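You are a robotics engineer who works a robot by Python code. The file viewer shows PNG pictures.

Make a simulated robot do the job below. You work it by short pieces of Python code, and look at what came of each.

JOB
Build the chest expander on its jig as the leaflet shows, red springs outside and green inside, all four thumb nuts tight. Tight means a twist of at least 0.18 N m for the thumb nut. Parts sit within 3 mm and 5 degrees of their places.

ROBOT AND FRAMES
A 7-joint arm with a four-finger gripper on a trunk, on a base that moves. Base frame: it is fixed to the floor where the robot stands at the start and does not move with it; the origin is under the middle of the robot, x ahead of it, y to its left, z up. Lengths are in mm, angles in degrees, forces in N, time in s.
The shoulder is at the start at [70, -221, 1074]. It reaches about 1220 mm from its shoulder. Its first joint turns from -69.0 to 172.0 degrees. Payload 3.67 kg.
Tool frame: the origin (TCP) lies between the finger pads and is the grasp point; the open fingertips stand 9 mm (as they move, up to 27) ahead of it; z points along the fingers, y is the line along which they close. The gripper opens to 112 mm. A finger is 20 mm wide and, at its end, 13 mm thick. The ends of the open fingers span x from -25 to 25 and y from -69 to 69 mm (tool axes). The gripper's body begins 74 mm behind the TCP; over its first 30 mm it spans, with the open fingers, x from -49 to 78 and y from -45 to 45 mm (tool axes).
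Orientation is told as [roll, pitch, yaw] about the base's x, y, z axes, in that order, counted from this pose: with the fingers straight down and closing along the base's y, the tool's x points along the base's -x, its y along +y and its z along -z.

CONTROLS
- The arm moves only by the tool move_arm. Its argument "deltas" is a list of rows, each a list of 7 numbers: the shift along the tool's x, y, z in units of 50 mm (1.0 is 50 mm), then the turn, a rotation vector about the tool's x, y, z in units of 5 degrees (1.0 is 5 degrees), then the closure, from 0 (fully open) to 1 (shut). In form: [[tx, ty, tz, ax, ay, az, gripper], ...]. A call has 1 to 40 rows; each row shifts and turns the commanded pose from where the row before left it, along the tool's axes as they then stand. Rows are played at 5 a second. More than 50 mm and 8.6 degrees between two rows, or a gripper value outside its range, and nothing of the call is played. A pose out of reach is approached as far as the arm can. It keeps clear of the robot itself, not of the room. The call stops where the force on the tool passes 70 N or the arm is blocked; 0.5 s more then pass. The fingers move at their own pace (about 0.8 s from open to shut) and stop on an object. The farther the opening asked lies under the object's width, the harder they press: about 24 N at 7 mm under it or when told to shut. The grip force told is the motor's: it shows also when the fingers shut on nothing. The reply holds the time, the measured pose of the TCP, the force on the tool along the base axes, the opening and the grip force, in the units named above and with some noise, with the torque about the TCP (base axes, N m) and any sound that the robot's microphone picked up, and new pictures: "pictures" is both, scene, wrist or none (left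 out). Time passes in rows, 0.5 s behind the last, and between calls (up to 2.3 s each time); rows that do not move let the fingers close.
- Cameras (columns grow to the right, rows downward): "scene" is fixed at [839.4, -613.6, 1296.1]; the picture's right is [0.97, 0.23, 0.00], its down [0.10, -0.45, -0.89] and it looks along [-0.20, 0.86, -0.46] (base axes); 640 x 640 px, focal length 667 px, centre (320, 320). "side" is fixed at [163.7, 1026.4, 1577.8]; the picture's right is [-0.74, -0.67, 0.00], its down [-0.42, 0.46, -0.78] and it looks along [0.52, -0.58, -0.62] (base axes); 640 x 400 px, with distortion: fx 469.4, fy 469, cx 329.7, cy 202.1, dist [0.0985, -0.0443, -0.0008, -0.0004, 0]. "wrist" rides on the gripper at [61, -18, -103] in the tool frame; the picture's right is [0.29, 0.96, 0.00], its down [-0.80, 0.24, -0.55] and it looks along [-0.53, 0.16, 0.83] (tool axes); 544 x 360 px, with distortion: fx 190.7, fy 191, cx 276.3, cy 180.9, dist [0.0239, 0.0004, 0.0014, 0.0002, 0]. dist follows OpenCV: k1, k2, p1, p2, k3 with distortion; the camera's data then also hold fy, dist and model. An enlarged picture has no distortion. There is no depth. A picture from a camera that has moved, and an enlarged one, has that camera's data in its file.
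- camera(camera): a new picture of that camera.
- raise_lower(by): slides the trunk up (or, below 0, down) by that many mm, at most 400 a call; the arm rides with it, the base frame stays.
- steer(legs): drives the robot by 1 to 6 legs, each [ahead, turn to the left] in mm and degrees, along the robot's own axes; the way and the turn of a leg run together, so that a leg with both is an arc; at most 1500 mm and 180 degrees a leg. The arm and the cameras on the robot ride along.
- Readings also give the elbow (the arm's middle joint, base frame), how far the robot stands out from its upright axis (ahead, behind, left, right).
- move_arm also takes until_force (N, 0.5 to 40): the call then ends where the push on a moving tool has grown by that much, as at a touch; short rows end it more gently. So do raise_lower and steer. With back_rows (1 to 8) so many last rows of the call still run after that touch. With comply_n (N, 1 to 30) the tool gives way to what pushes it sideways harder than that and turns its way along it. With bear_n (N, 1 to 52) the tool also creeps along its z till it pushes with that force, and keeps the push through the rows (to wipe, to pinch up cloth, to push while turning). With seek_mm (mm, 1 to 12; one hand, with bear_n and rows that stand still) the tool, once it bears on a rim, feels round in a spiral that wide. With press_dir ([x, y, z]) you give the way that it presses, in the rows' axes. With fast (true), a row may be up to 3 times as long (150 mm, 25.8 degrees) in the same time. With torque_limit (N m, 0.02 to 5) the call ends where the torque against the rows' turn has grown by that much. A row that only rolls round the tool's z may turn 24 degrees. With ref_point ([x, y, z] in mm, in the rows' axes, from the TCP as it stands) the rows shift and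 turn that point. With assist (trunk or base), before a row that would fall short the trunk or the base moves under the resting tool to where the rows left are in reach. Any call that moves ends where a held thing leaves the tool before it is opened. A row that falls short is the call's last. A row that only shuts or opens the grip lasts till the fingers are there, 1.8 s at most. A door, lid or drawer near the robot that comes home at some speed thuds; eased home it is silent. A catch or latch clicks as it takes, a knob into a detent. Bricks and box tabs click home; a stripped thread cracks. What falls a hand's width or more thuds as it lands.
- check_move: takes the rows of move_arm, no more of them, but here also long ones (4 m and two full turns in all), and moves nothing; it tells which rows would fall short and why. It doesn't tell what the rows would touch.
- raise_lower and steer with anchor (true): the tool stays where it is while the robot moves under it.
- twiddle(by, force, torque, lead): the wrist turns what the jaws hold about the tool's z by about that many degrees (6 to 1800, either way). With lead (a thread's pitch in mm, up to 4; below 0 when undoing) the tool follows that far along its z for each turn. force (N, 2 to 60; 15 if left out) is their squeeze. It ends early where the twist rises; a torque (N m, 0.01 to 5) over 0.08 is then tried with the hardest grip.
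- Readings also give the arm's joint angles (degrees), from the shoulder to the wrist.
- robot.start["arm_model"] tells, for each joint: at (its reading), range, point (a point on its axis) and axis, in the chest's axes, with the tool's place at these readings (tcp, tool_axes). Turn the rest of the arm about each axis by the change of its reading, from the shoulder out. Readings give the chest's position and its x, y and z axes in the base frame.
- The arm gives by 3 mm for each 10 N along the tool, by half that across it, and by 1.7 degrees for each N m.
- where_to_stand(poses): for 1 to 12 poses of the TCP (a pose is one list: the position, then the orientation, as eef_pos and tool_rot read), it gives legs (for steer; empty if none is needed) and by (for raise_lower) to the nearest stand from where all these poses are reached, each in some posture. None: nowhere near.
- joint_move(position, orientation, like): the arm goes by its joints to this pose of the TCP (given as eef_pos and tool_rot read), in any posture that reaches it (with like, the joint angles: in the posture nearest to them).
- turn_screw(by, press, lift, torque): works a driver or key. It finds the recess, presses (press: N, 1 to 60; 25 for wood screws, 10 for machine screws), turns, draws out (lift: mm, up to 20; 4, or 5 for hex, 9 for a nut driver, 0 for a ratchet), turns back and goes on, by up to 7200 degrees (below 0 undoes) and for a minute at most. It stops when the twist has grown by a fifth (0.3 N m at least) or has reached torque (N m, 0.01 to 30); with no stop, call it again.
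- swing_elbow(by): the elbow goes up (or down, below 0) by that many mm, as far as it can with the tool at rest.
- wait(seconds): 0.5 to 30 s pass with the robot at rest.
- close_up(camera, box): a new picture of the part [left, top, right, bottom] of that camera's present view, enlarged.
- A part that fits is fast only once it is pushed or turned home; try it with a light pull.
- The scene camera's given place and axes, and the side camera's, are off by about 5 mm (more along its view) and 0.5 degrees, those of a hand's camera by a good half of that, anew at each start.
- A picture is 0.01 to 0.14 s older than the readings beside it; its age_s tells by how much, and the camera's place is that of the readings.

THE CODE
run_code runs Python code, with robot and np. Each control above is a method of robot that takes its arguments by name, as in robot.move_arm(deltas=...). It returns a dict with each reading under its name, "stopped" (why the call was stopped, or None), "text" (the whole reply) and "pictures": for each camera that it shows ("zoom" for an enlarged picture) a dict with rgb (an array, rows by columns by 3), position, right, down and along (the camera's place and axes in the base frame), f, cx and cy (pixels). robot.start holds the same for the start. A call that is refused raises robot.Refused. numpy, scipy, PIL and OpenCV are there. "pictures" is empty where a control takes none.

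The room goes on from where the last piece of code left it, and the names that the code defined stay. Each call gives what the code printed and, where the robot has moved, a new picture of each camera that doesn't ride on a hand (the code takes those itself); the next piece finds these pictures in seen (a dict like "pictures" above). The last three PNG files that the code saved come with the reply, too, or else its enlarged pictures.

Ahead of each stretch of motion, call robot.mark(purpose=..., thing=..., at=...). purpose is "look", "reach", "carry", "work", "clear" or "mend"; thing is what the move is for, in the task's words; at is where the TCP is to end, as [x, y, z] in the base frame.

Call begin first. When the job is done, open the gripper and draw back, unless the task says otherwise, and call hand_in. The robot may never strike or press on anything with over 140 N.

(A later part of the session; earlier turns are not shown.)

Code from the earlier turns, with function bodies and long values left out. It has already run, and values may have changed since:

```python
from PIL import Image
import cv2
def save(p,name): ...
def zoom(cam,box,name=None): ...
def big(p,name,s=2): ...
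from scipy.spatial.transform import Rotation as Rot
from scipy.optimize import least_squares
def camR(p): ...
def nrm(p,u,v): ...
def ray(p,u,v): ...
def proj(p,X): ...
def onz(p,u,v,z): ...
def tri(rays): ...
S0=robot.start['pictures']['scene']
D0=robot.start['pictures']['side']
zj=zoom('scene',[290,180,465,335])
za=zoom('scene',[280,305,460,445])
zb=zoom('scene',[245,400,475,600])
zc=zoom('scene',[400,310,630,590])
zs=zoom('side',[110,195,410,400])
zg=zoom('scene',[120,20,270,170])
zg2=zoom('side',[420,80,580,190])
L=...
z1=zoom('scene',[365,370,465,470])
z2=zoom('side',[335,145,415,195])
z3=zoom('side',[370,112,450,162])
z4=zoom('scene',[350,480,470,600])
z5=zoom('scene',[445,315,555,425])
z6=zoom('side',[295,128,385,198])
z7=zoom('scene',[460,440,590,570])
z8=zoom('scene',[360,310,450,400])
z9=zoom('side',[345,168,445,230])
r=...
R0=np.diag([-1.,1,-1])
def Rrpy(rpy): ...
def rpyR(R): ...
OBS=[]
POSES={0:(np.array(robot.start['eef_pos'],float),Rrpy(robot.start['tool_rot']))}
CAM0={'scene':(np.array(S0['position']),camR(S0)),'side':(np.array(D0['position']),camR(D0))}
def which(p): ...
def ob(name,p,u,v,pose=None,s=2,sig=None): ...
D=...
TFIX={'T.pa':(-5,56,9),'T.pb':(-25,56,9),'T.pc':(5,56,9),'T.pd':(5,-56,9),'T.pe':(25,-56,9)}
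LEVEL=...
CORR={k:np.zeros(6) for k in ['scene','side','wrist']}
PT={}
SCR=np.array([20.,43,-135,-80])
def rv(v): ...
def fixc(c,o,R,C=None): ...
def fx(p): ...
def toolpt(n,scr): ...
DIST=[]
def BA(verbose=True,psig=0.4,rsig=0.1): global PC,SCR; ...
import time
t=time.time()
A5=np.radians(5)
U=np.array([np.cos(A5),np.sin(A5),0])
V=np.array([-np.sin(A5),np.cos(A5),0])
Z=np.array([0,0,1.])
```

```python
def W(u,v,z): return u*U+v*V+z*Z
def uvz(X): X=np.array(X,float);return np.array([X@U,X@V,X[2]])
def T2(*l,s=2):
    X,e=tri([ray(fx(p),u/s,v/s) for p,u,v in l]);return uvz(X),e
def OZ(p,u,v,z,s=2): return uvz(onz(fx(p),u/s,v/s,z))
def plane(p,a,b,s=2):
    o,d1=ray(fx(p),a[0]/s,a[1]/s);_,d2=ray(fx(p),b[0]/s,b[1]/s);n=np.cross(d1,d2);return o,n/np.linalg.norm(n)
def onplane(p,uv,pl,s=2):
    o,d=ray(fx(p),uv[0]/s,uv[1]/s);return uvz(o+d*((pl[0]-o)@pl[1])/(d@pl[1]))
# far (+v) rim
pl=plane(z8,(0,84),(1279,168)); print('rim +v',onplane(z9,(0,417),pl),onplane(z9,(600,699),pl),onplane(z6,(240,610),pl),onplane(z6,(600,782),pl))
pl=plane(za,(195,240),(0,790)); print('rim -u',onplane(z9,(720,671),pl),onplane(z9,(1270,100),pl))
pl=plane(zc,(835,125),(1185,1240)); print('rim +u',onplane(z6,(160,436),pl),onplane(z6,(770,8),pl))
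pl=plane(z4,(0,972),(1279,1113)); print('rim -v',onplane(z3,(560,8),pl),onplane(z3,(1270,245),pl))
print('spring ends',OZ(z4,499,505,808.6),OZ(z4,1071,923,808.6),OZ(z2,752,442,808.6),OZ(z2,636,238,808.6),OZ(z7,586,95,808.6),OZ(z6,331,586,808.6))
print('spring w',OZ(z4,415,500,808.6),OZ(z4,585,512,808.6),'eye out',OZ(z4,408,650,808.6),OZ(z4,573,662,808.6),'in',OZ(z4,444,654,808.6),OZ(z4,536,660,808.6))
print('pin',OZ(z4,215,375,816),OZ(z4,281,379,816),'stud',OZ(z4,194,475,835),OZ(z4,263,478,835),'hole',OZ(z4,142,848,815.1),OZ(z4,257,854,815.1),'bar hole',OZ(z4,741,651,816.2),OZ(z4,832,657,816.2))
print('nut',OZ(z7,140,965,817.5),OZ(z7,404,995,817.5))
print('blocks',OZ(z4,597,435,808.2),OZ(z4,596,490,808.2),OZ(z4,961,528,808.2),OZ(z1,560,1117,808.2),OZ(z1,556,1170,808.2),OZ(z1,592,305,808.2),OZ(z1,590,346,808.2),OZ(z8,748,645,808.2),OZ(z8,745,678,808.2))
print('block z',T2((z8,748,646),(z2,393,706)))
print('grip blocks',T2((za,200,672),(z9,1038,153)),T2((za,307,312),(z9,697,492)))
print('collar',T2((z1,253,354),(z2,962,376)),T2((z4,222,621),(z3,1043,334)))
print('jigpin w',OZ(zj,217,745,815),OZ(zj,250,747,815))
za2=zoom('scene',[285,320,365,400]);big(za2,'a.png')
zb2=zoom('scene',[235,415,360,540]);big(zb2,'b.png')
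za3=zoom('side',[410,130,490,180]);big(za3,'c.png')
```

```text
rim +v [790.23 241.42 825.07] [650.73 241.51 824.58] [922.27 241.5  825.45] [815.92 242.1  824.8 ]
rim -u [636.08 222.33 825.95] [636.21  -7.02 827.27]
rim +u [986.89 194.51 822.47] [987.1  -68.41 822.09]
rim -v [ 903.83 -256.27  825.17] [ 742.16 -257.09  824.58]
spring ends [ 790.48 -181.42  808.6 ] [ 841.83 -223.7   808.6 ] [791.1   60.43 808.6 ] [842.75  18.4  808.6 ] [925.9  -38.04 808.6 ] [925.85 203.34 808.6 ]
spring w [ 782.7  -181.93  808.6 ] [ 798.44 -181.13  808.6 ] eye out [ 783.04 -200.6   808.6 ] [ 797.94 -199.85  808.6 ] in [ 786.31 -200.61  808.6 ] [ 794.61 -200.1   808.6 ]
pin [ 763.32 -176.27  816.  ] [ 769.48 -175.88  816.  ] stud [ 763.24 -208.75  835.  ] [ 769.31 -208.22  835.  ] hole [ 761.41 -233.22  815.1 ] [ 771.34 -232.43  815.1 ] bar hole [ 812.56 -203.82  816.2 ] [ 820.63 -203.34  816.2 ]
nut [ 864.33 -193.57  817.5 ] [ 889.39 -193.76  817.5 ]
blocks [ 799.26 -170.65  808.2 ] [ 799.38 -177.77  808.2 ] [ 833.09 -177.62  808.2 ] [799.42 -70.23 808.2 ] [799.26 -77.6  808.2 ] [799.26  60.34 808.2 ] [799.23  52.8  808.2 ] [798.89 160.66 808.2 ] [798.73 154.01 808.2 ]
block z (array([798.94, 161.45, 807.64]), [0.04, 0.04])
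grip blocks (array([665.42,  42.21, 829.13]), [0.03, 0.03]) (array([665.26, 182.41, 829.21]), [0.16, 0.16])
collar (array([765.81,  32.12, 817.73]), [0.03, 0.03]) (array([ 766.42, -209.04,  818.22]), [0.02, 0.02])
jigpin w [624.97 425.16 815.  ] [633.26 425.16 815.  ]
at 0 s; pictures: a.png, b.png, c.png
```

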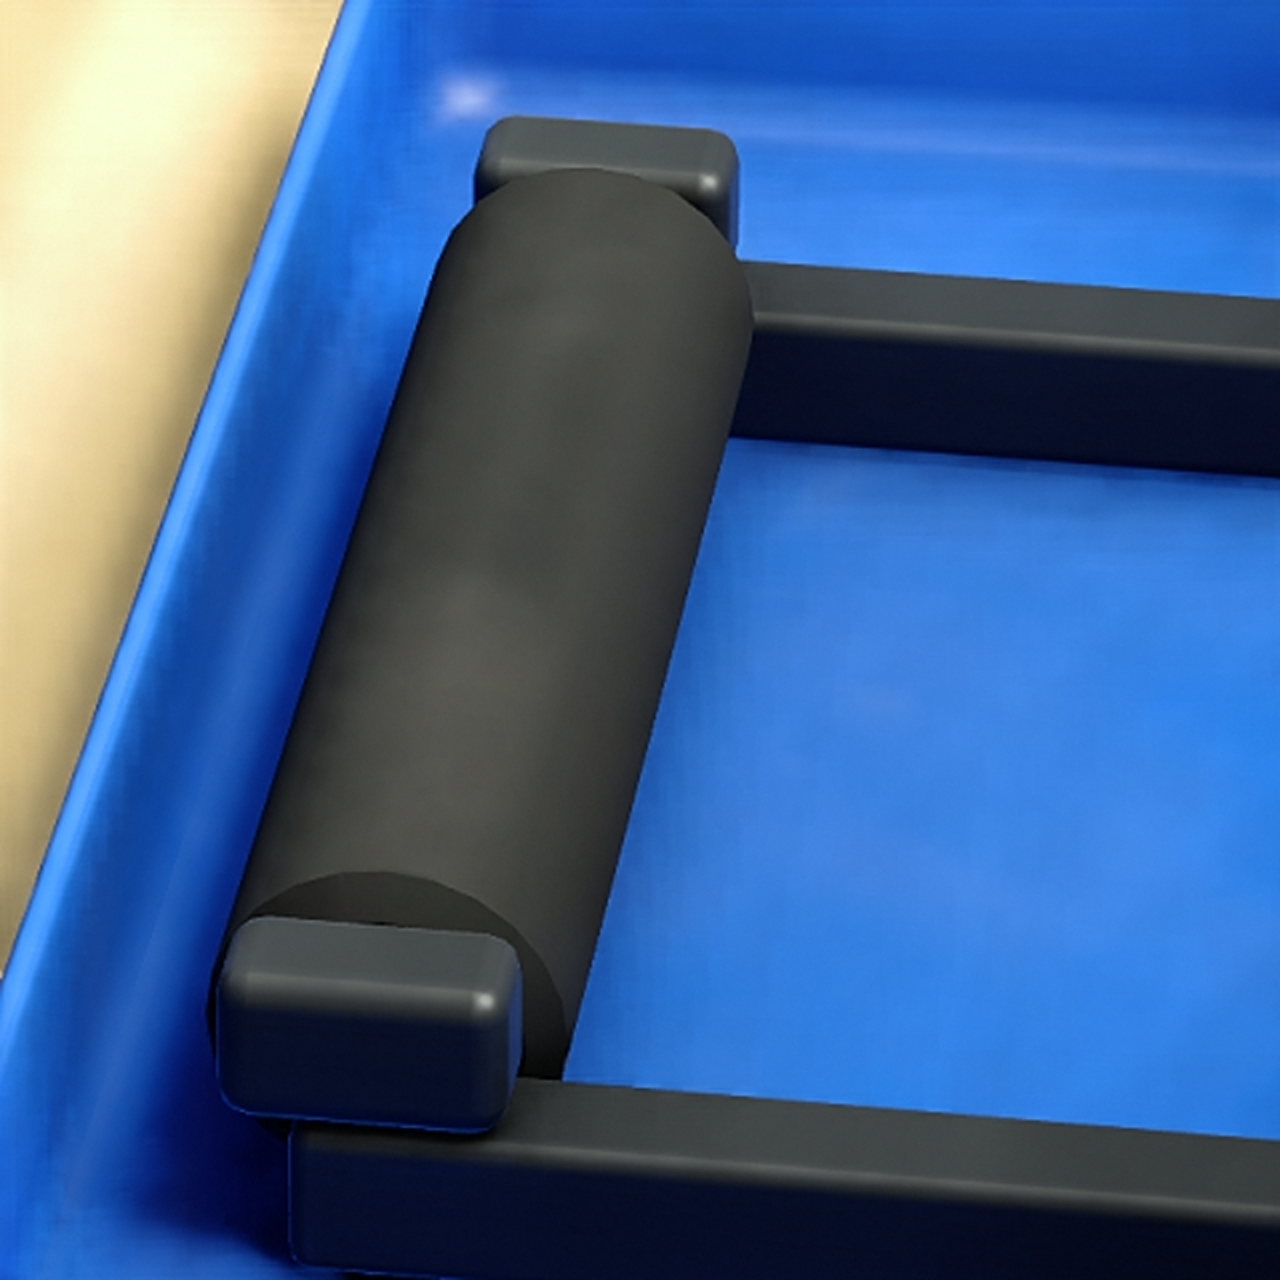

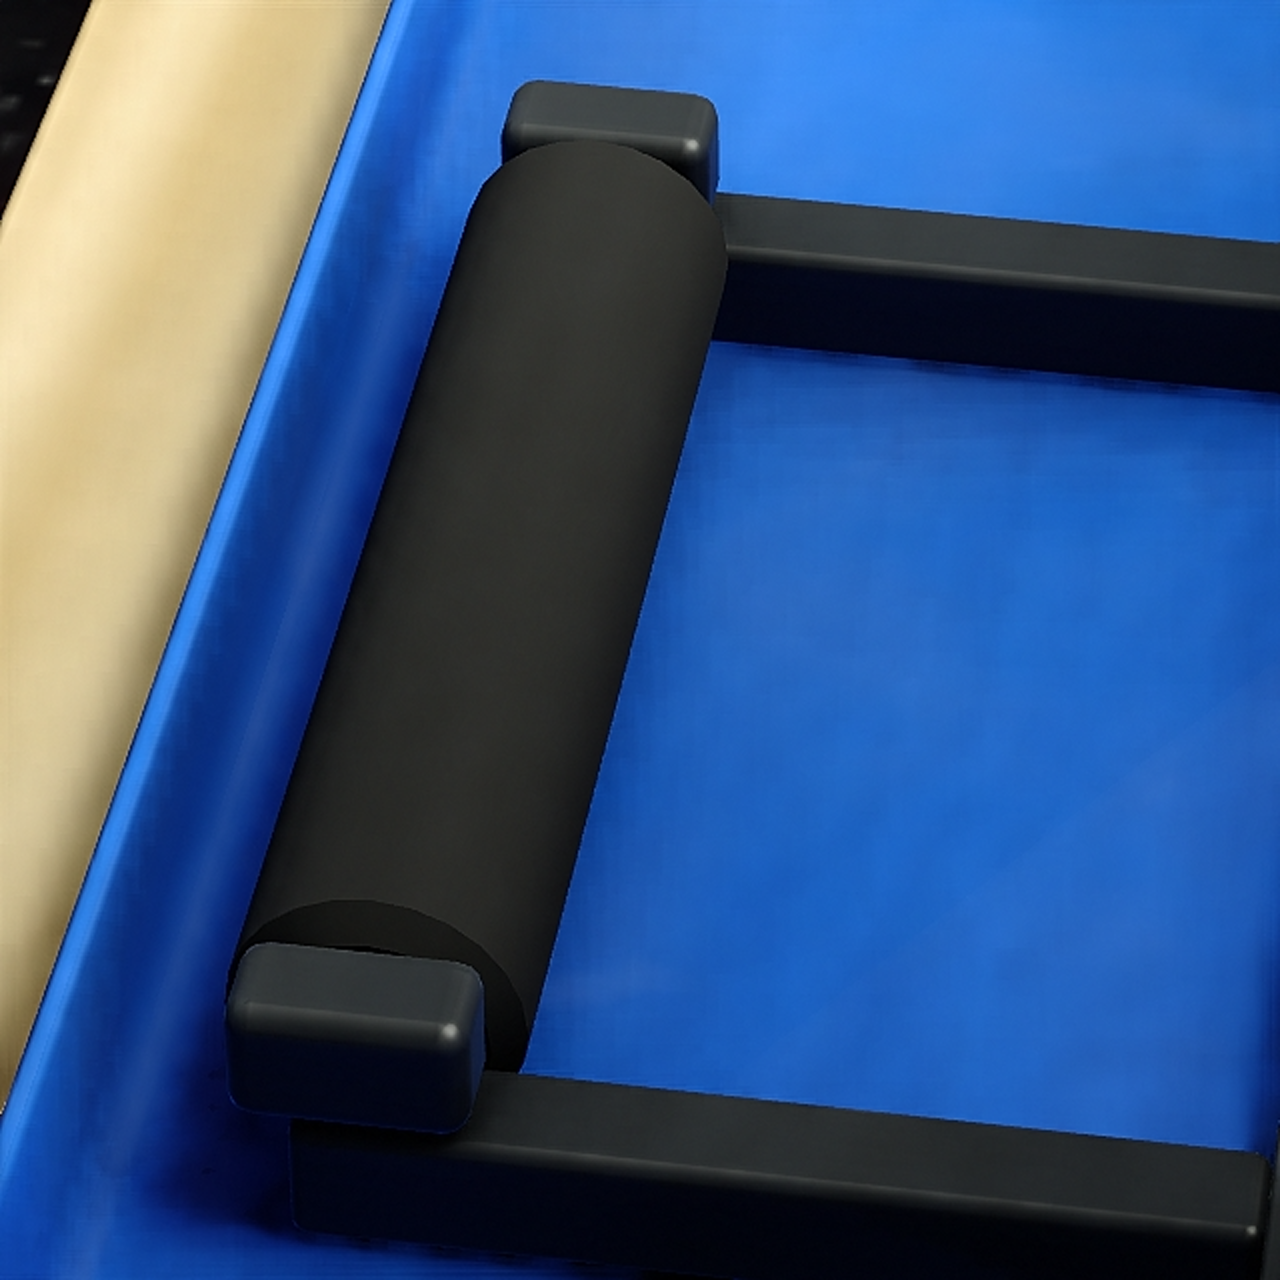

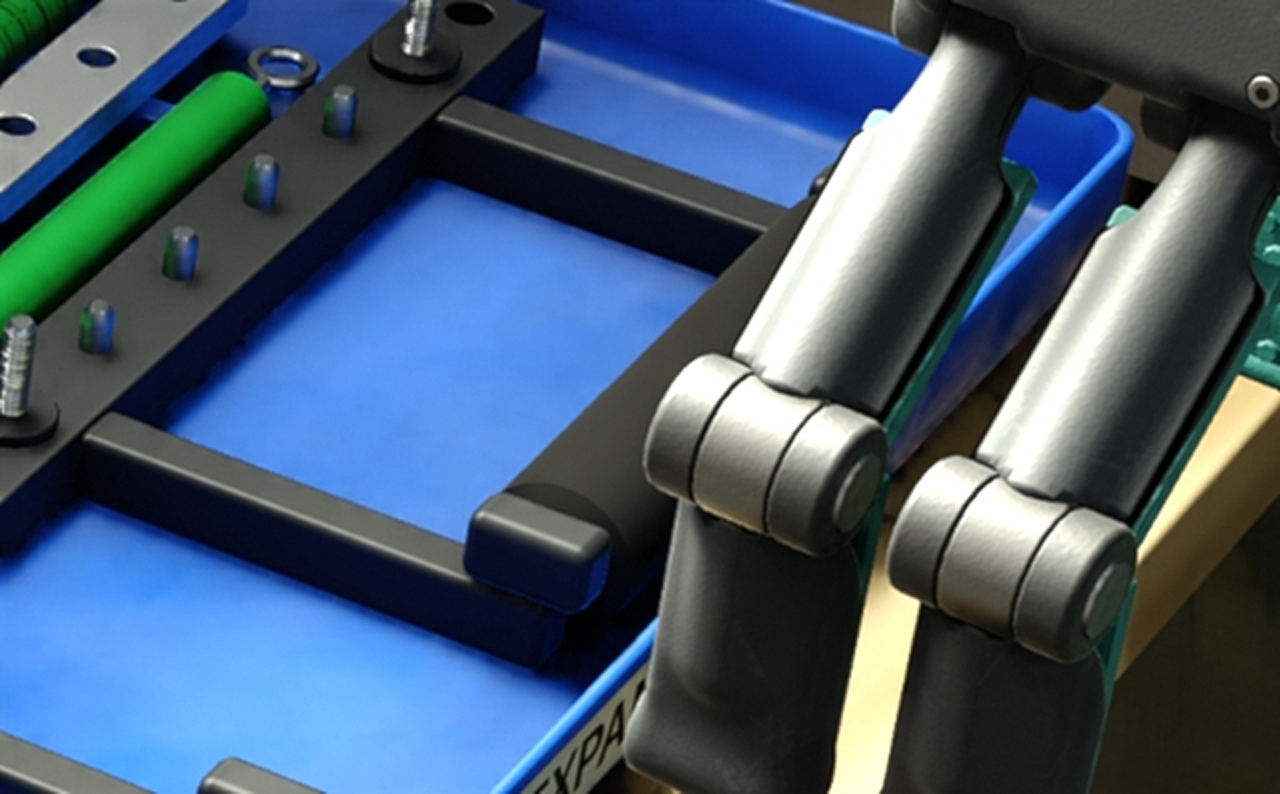

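```python
def zoomat(cam,X,half,name=None):
    base={'scene':S0,'side':D0}[cam] if cam!='wrist' else robot.camera(camera='wrist')['pictures']['wrist']
    c=proj(fx(base),X);H,Wd=base['rgb'].shape[:2];hx=half;hy=half*H/Wd
    c=np.array([np.clip(c[0],hx,Wd-hx),np.clip(c[1],hy,H-hy)])
    p=zoom(cam,[c[0]-hx,c[1]-hy,c[0]+hx,c[1]+hy])
    if name: big(p,name)
    return p
def circ(C,r,n=Z,k=40):
    n=np.array(n,float);a=np.cross(n,[0.3,0.5,0.8]);a/=np.linalg.norm(a);b=np.cross(n,a)
    return [np.array(C)+r*(np.cos(t)*a+np.sin(t)*b) for t in np.linspace(0,2*np.pi,k)]
def over(p,lines,name=None,s=2,gamma=1.0):
    im=cv2.resize(p['rgb'],None,fx=s,fy=s,interpolation=cv2.INTER_CUBIC);q=fx(p)
    if gamma!=1: im=(255*(im/255.)**gamma).astype(np.uint8)
    cols=[(255,0,0),(255,255,0),(0,255,255),(255,0,255),(255,128,0)]
    for i,l in enumerate(lines):
        pts=np.array([(proj(q,X)*s-0.5)*16 for X in l]).round().astype(np.int32)
        if len(pts)==1: cv2.circle(im,tuple(int(a) for a in pts[0]),24,cols[0],-1,cv2.LINE_AA,4)
        else: cv2.polylines(im,[pts],False,cols[i%5],1,cv2.LINE_AA,4)
    if name: Image.fromarray(im).save(name)
    return im
p1=zoomat('scene',W(650,-190,818),45);over(p1,[[W(u,-230,825),W(u,-150,825)] for u in (634,636,638)]+[circ(W(666.3,-186,816.1),15,V)],'a.png',gamma=.7)
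p2=zoomat('scene',W(978,-70,815),45);over(p2,[[W(u,-100,825),W(u,-30,825)] for u in (984,986,988)]+[circ(W(966.5,-65,808.6),7.5,V)],'b.png',gamma=.5)
p3=zoomat('side',W(975,-245,815),30);over(p3,[[W(986,-200,825),W(986,-257,825),W(930,-257,825)],[W(984,-200,801),W(984,-255,801),W(930,-255,801)]],'c.png',gamma=.7)
```

```text
at 0 s; pictures: a.png, b.png, c.png
```

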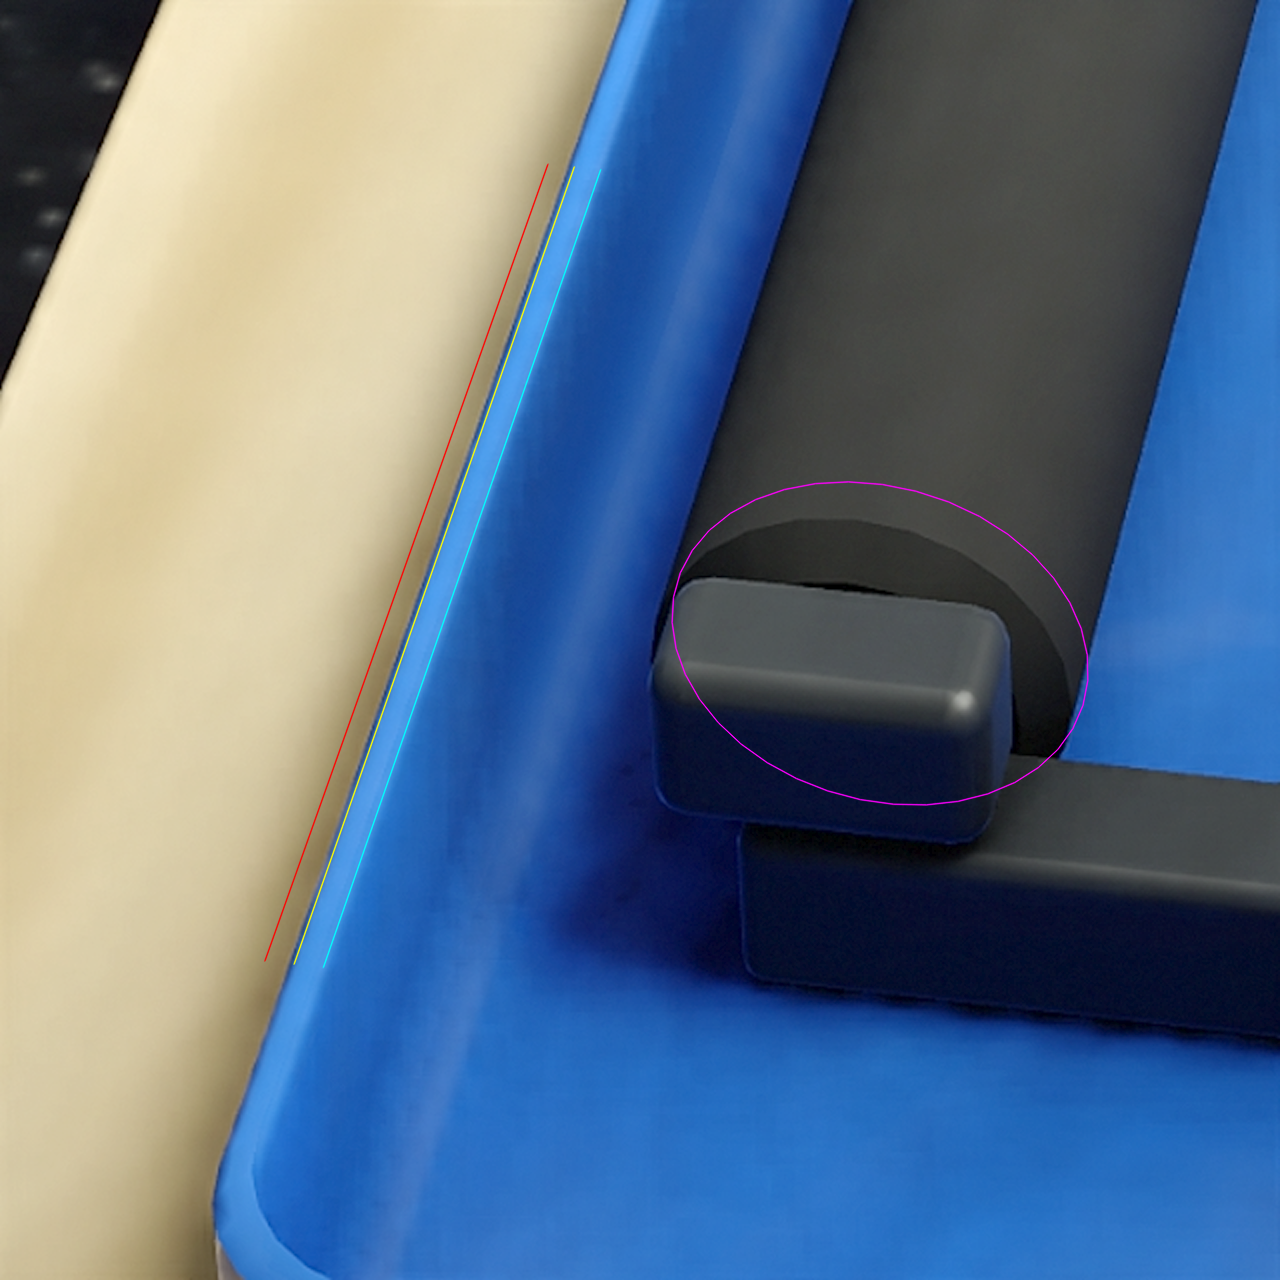

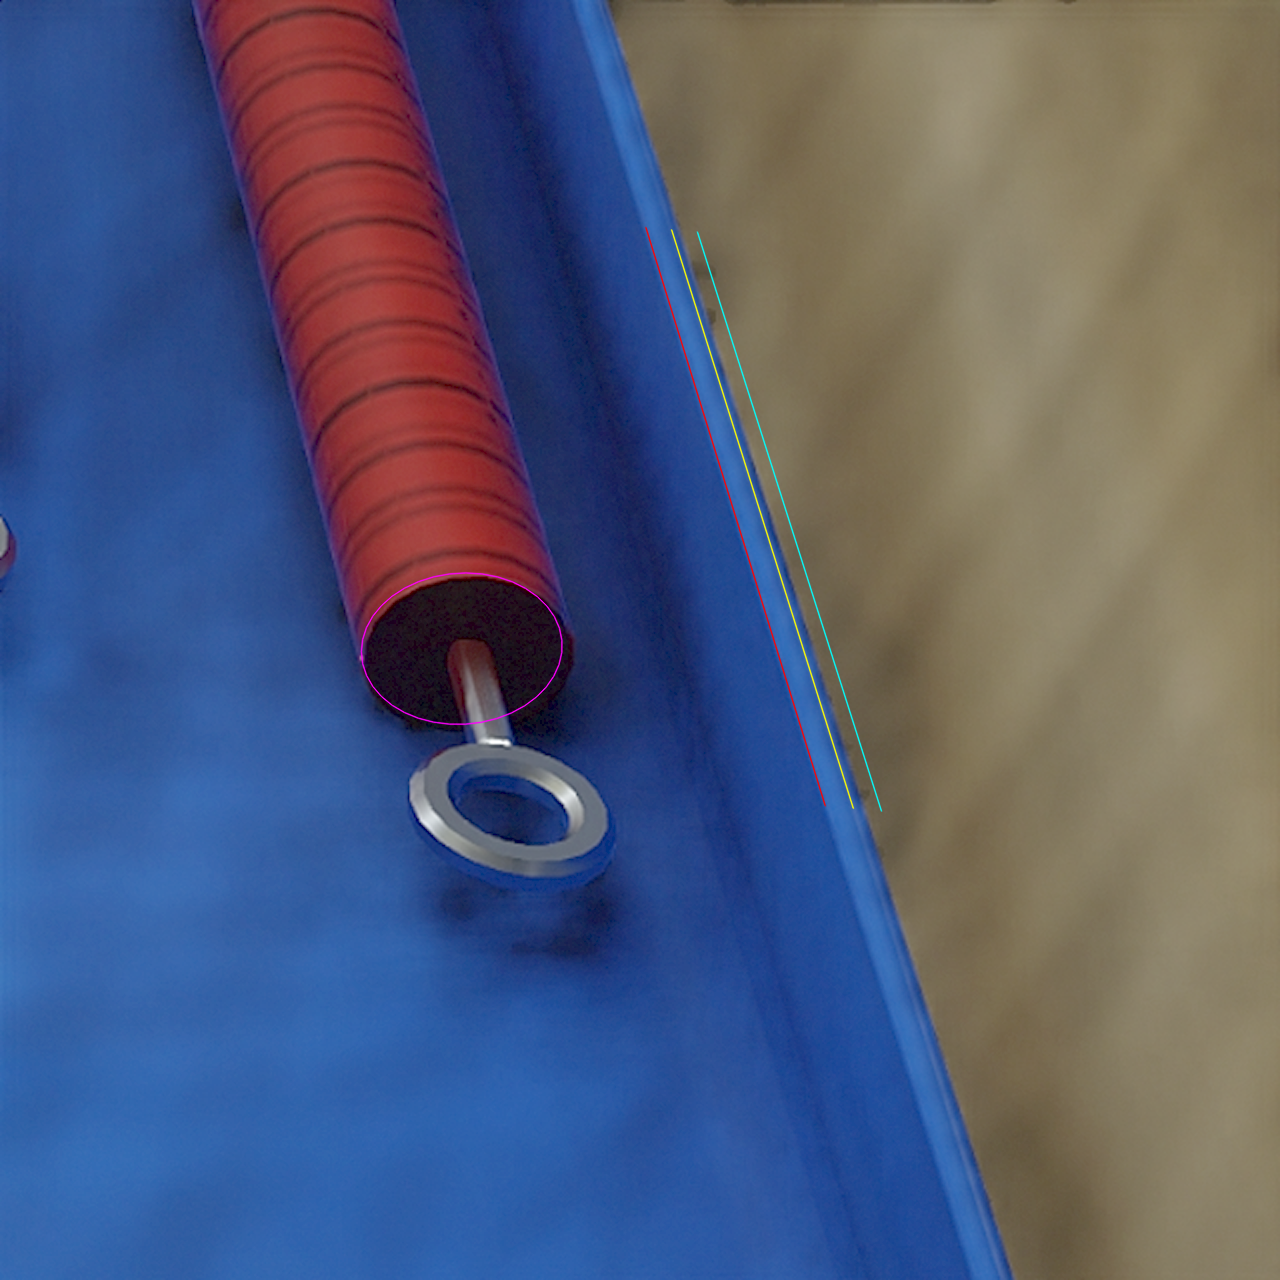

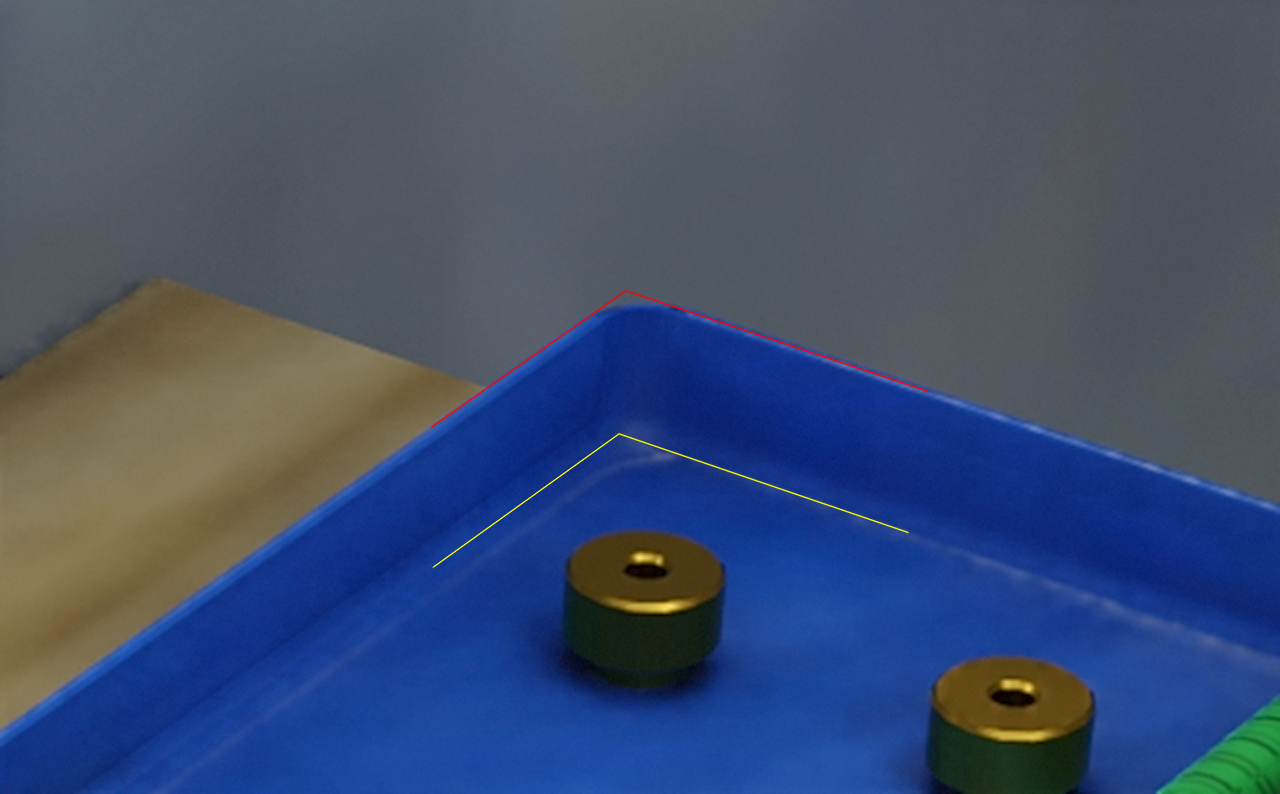

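```python
AM=robot.start['arm_model'];AT=np.array(AM['at']);RNG=np.array(AM['range'])
def fk(q):
    R=np.eye(3);t=np.zeros(3);pts=[]
    for i in range(7):
        p=np.array(AM['point'][i]);pts.append(R@p+t);a=np.array(AM['axis'][i]);Ri=rv(a/np.linalg.norm(a)*(q[i]-AT[i]));t=t+R@(p-Ri@p);R=R@Ri
    return R@np.array(AM['tcp'])+t,R@np.array(AM['tool_axes']).T,pts
def P6(u,v,z,yaw): return [*W(u,v,z).round(1).tolist(),0,0,yaw]
for ya in (95,-85):
    ps=[P6(766,120,830,95),P6(733,705,845,5),P6(666,-128,838,-85),P6(733,324,850,5),P6(966,56,830,ya),P6(942,-194,835,5),P6(813,705,870,5),P6(813,705,930,95),P6(813,705,870,-85),P6(653,424,870,5),P6(781,640,850,ya),P6(790,-30,830,ya)]
    print(robot.where_to_stand(poses=ps)['text'])
p,R,pts=fk(AT);print(np.linalg.norm(pts[3]-pts[1]),np.linalg.norm(pts[5]-pts[3]))
for e in (2,20,40,60,80,100,120,144):
    q=AT.copy();q[3]=e;p,R,pts=fk(q);print(e,np.linalg.norm(pts[5]-pts[1]))
print(fk(np.zeros(7)))
```

```text
legs: [[0.0, 59.0], [437.3, 0.0], [0.0, -59.0]]
by: 0.0
legs: [[0.0, 59.0], [437.3, 0.0], [0.0, -59.0]]
by: 0.0
521.2844329154669 481.4123803975133
2 1001.1429378802178
20 997.5589936790348
40 964.8393595587077
60 902.8581925675089
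80 813.5111178357827
100 699.5383067828427
120 564.4581647988215
144 380.53688350029796
(array([   70.12,  -221.57, -1221.4 ]), array([[-1.,  0.,  0.],
       [ 0.,  1., -0.],
       [-0., -0., -1.]]), [array([  69.8, -136.1,    0.1]), array([  69.79, -221.4 ,    0.11]), array([  69.83, -221.39, -155.96]), array([  33.38, -221.43, -519.9 ]), array([  70.  , -221.47, -673.47]), array([  70.06, -221.48, -999.9 ]), array([   70.07,  -221.53, -1054.9 ])])
at 0 s; pictures: scene, side
```

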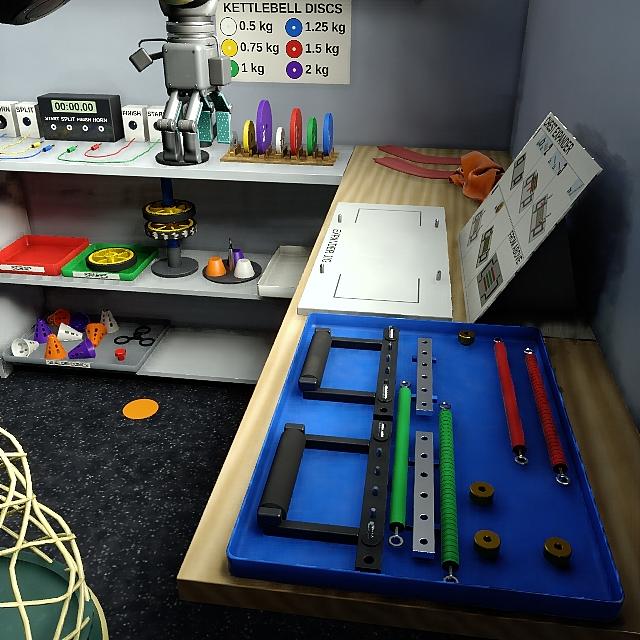

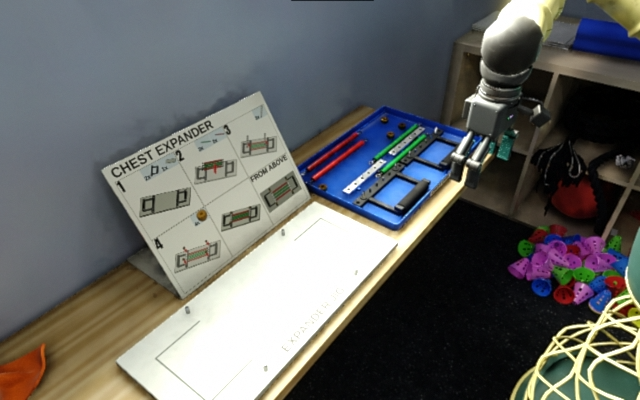

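```python
def ik(P,R,stand,q0=None,h=1073.5):
    Rc=rv([0,0,stand[2]]);Pc=np.array([stand[0],stand[1],h]);p=Rc.T@(P-Pc);Rr=Rc.T@R
    q0=AT if q0 is None else q0
    def f(q):
        a,b,_=fk(q);return np.concatenate([a-p,300*Rot.from_matrix(b@Rr.T).as_rotvec(),0.02*(q-q0)*np.array([1,1,1,0,.3,.3,0])])
    s=least_squares(f,np.clip(q0,RNG[:,0]+1,RNG[:,1]-1),bounds=(RNG[:,0]-[0,0,0,0,0,0,200],RNG[:,1]+[0,0,0,0,0,0,200]));return s.x.round(),np.linalg.norm(s.fun[:6]).round(1),(Rc@fk(s.x)[2][3]+Pc).round()
for st in [(113,386,10)]:
    for a in [(766,120,830),(733,705,845),(666,-128,838),(733,324,850),(966,56,830),(942,-194,835),(813,705,870),(653,705,870),(653,424,870),(813,424,870)]:
        print(a,*ik(W(*a),Rrpy([0,0,5]),st))
JP={}
ims=[]
for cam,h in (('scene',20),('side',20)):
    row=[]
    for n in ['pinLN','pinLF','pinRN','pinRF']:
        X=PT[n+' top'];p=zoomat(cam,X-8*Z,h);JP[n,cam]=p
        im=over(p,[[X],circ(X-16.7*Z,4),circ(X-5*Z,4)],s=1);c=proj(fx(p),X-8*Z).astype(int);print(n,cam,p['f'],c)
        row.append(cv2.resize(im[c[1]-80:c[1]+80,c[0]-50:c[0]+50],None,fx=3,fy=3,interpolation=cv2.INTER_CUBIC))
    ims.append(np.hstack(row))
Image.fromarray(np.vstack(ims)).save('a.png')
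```

```text
(766, 120, 830) [ 104.   67.   71.  124.   91.   82. -118.] 0.0 [ 531. -236. 1119.]
(733, 705, 845) [103.   0.  76.  94. 102.  75. -85.] 0.0 [ 716.  301. 1180.]
(666, -128, 838) [ 102.   98.   77.  126.   88.   90. -147.] 0.0 [ 275. -338. 1058.]
(733, 324, 850) [106.  44.  71. 125.  95.  77. -96.] 0.0 [ 660.  -82. 1174.]
(966, 56, 830) [ 101.   56.   72.   94.   96.   81. -139.] 0.0 [ 600. -174. 1125.]
(942, -194, 835) [ 101.   71.   73.   84.   94.   84. -163.] 0.0 [ 500. -259. 1103.]
(813, 705, 870) [102.   0.  77.  84. 104.  79. -94.] 0.0 [ 717.  300. 1174.]
(653, 705, 870) [106.  -1.  77. 102. 104.  75. -76.] 0.0 [ 707.  308. 1210.]
(653, 424, 870) [108.  31.  74. 129.  98.  75. -80.] 0.0 [ 698.   20. 1208.]
(813, 424, 870) [105.  31.  74. 110. 100.  78. -99.] 0.0 [ 705.   26. 1186.]
pinLN scene 10667.2 [320 320]
pinLF scene 10667.2 [319 320]
pinRN scene 10667.2 [319 319]
pinRF scene 10667.2 [319 320]
pinLN side 7497.9 [319 198]
pinLF side 7473.8 [319 198]
pinRN side 7473.8 [319 198]
pinRF side 7449.8 [319 198]
at 0 s; pictures: a.png
```

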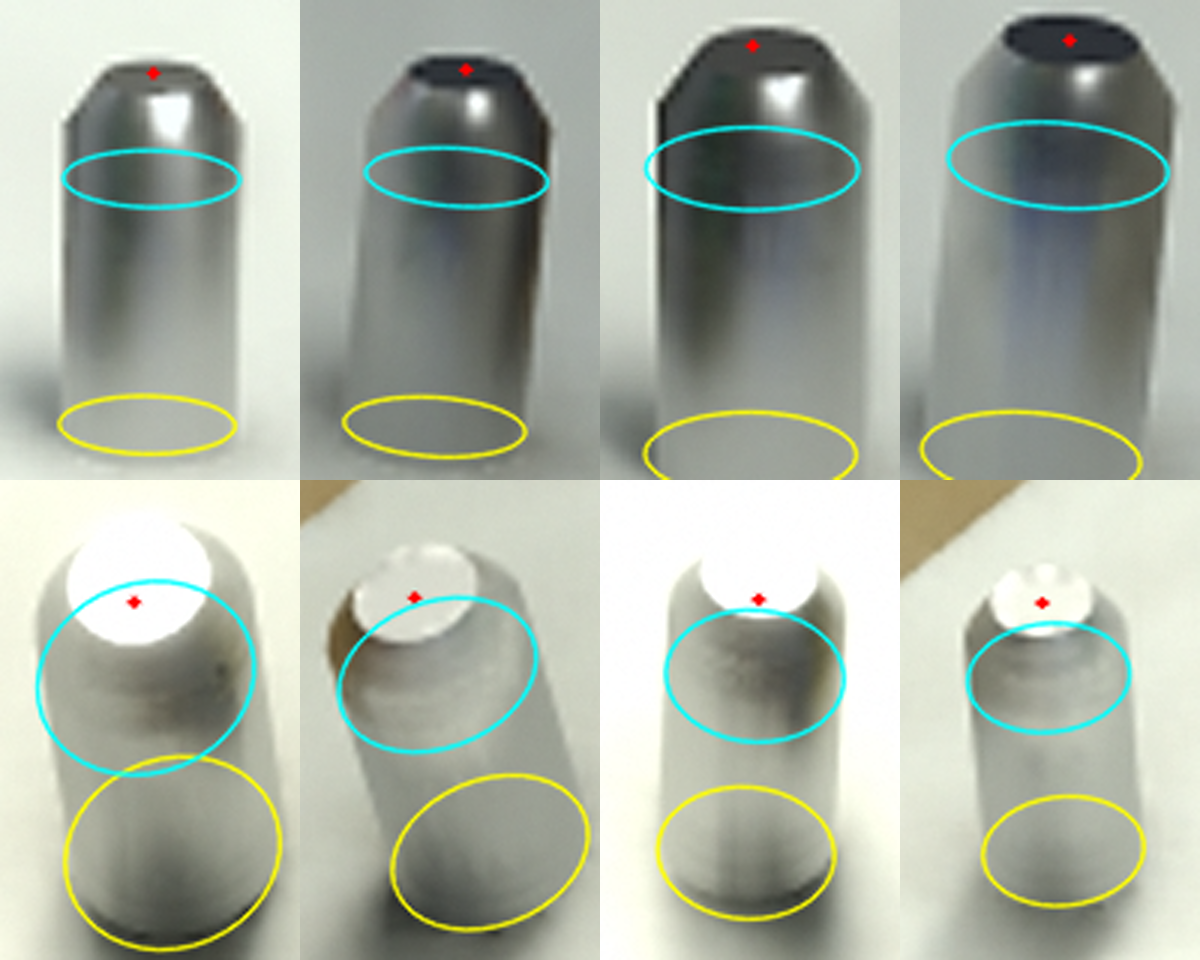

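```python
OBS[:]=[o for o in OBS if not o['name'].startswith('pin')]
pk={'scene':[(155,75),(465,71),(762,52),(1072,40)],'side':[(139,101),(414,113),(759,91),(1042,118)]}
cs={'scene':[(320,320),(319,320),(319,319),(319,320)],'side':[(319,198)]*4}
for cam in pk:
    for i,n in enumerate(['pinLN','pinLF','pinRN','pinRF']):
        ob(n+' top',JP[n,cam],(pk[cam][i][0]-300*i)/3+cs[cam][i][0]-50,pk[cam][i][1]/3+cs[cam][i][1]-80,s=1,sig=1.5)
DIST[:]=[[('pinLN top','pinLF top'),('pinRN top','pinRF top'),('H1.h1','H1.h2'),('H2.h1','H2.h2')],[('H1.s1','H1.s2'),('H2.s1','H2.s2'),('B1.1','B1.6'),('B2.1','B2.6')],[('pinLN top','pinRN top'),('pinLF top','pinRF top'),('G1.a','G1.b'),('G2.a','G2.b'),('R1.a','R1.b'),('R2.a','R2.b')]]
BA()
for n in ['pinLN','pinLF','pinRN','pinRF']: print(n,uvz(PT[n+' top']))
robot.mark(purpose='reach',thing='first handle',at=[752,187,880])
r=robot.steer(legs=[[0,74],[402,0],[0,-64]]);print(r['text']);LAST=r
```

```text
{'scene': array([ 1.64, -1.85,  2.85, -0.1 ,  0.06, -0.23]), 'side': array([-2.58,  1.2 ,  3.68, -0.32, -0.13, -0.04]), 'wrist': array([0., 0., 0., 0., 0., 0.])} [  19.08   41.2  -129.62  -87.5 ] rms 0.29482471313068814
{0: array([-0.03, -0.03,  0.  , -0.01, -0.  , -0.01])}
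[]
pinLN top [565.51 755.98 831.72] sd [1.51 2.75 1.36]
pinRF top [798.61 494.74 831.72] sd [1.8  2.15 1.36]
N4 [ 955.72 -111.37  818.71] sd [2.75 2.69 1.44]
H2.h1 [ 784.03 -165.69  815.39] sd [2.15 2.61 1.43]
pinLN [629.25 703.82 831.72]
pinLF [838.08 704.22 831.72]
pinRN [629.86 422.86 831.72]
pinRF [838.7  423.26 831.72]
t: 8.5
eef_pos: [510.0, 750.9, 1076.9]
tool_rot: [-0.1, 0.0, 9.4]
ft_force: [-0.3, -0.4, 0.6]
moment: [0.03, -0.01, 0.02]
finger_gap: 112.1
grasp_force: 0.0
joint angles: [118.6, -0.9, 91.8, 103.0, 118.2, 84.9, -76.9]
elbow: [662.4, 293.4, 1325.9]
trunk travel left (down, up): [-522.0, 318.0]
robot x, y, heading: [114.5, 386.1, 9.3]
stands out: [615.0, 280.0, 376.0, 300.0]
chest position: [116.8, 383.4, 1073.4]
chest axes: [[0.9866, 0.1632, -0.0002], [-0.1632, 0.9866, -0.0002], [0.0002, 0.0002, 1.0]]
at 8 s; pictures: scene, side
```

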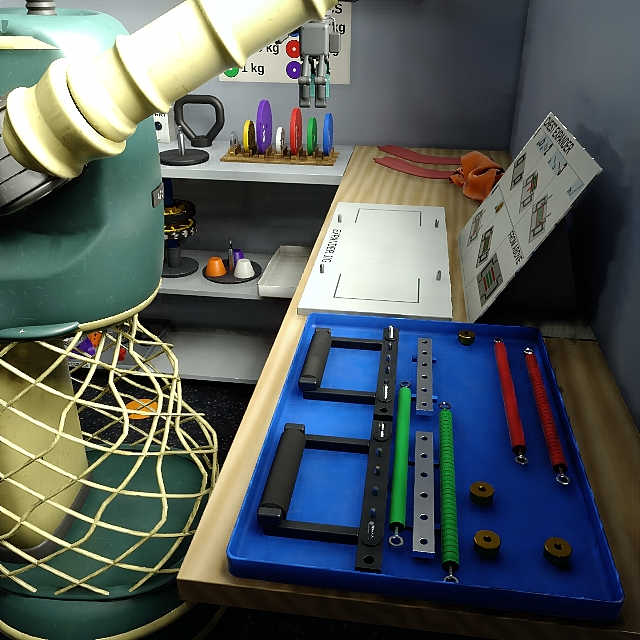

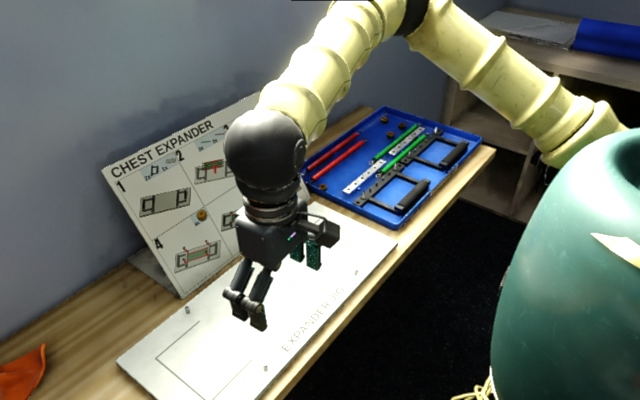

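```python
def pose(r=None):
    r=r or LAST;return np.array(r['eef_pos'],float),Rrpy(r['tool_rot'])
def newpose():
    k=max(POSES)+1;POSES[k]=pose();return k
SN=['T.scr'+a+b+c for a in '+-' for b in '+-' for c in 'ud']
def toolshot(cam,name,half=None,ctr=(0,0,-60)):
    P,R=pose();X=P+R@np.array(ctr,float);base={'scene':S0,'side':D0}[cam]
    d=(X-base['position'])@base['along'];half=half or base['f']*(105 if cam=='scene' else 160)/d
    p=zoomat(cam,X,half);over(p,[[P+R@toolpt(n,SCR)] for n in SN],name,gamma=.8)
    print(cam,{n[2:]:(proj(fx(p),P+R@toolpt(n,SCR))*2).round().astype(int).tolist() for n in SN});return p
k1=newpose();t1=toolshot('scene','a.png');t2=toolshot('side','b.png')
w1=robot.camera(camera='wrist')['pictures']['wrist'];big(w1,'c.png')
P,R=pose();print(R.T@(w1['position']-P),R.T@camR(w1)*100)
P,R=POSES[0];w0=robot.start['pictures'].get('wrist')
if w0: print(R.T@(w0['position']-P),R.T@camR(w0)*100)
```

```text
scene {'scr++u': [543, 158], 'scr++d': [544, 434], 'scr+-u': [498, 193], 'scr+-d': [500, 484], 'scr-+u': [775, 161], 'scr-+d': [773, 437], 'scr--u': [743, 196], 'scr--d': [742, 487]}
side {'scr++u': [565, 320], 'scr++d': [582, 454], 'scr+-u': [783, 120], 'scr+-d': [789, 251], 'scr-+u': [432, 256], 'scr-+d': [454, 390], 'scr--u': [656, 67], 'scr--d': [667, 197]}
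[  60.84  -19.3  -101.27] [[ 28.73 -79.72 -53.1 ]
 [ 95.78  23.93  15.91]
 [  0.02 -55.43  83.23]]
[  60.02  -19.3  -103.3 ] [[ 28.76 -79.82 -52.93]
 [ 95.77  23.89  16.02]
 [ -0.15 -55.3   83.32]]
at 8 s; pictures: a.png, b.png, c.png
```

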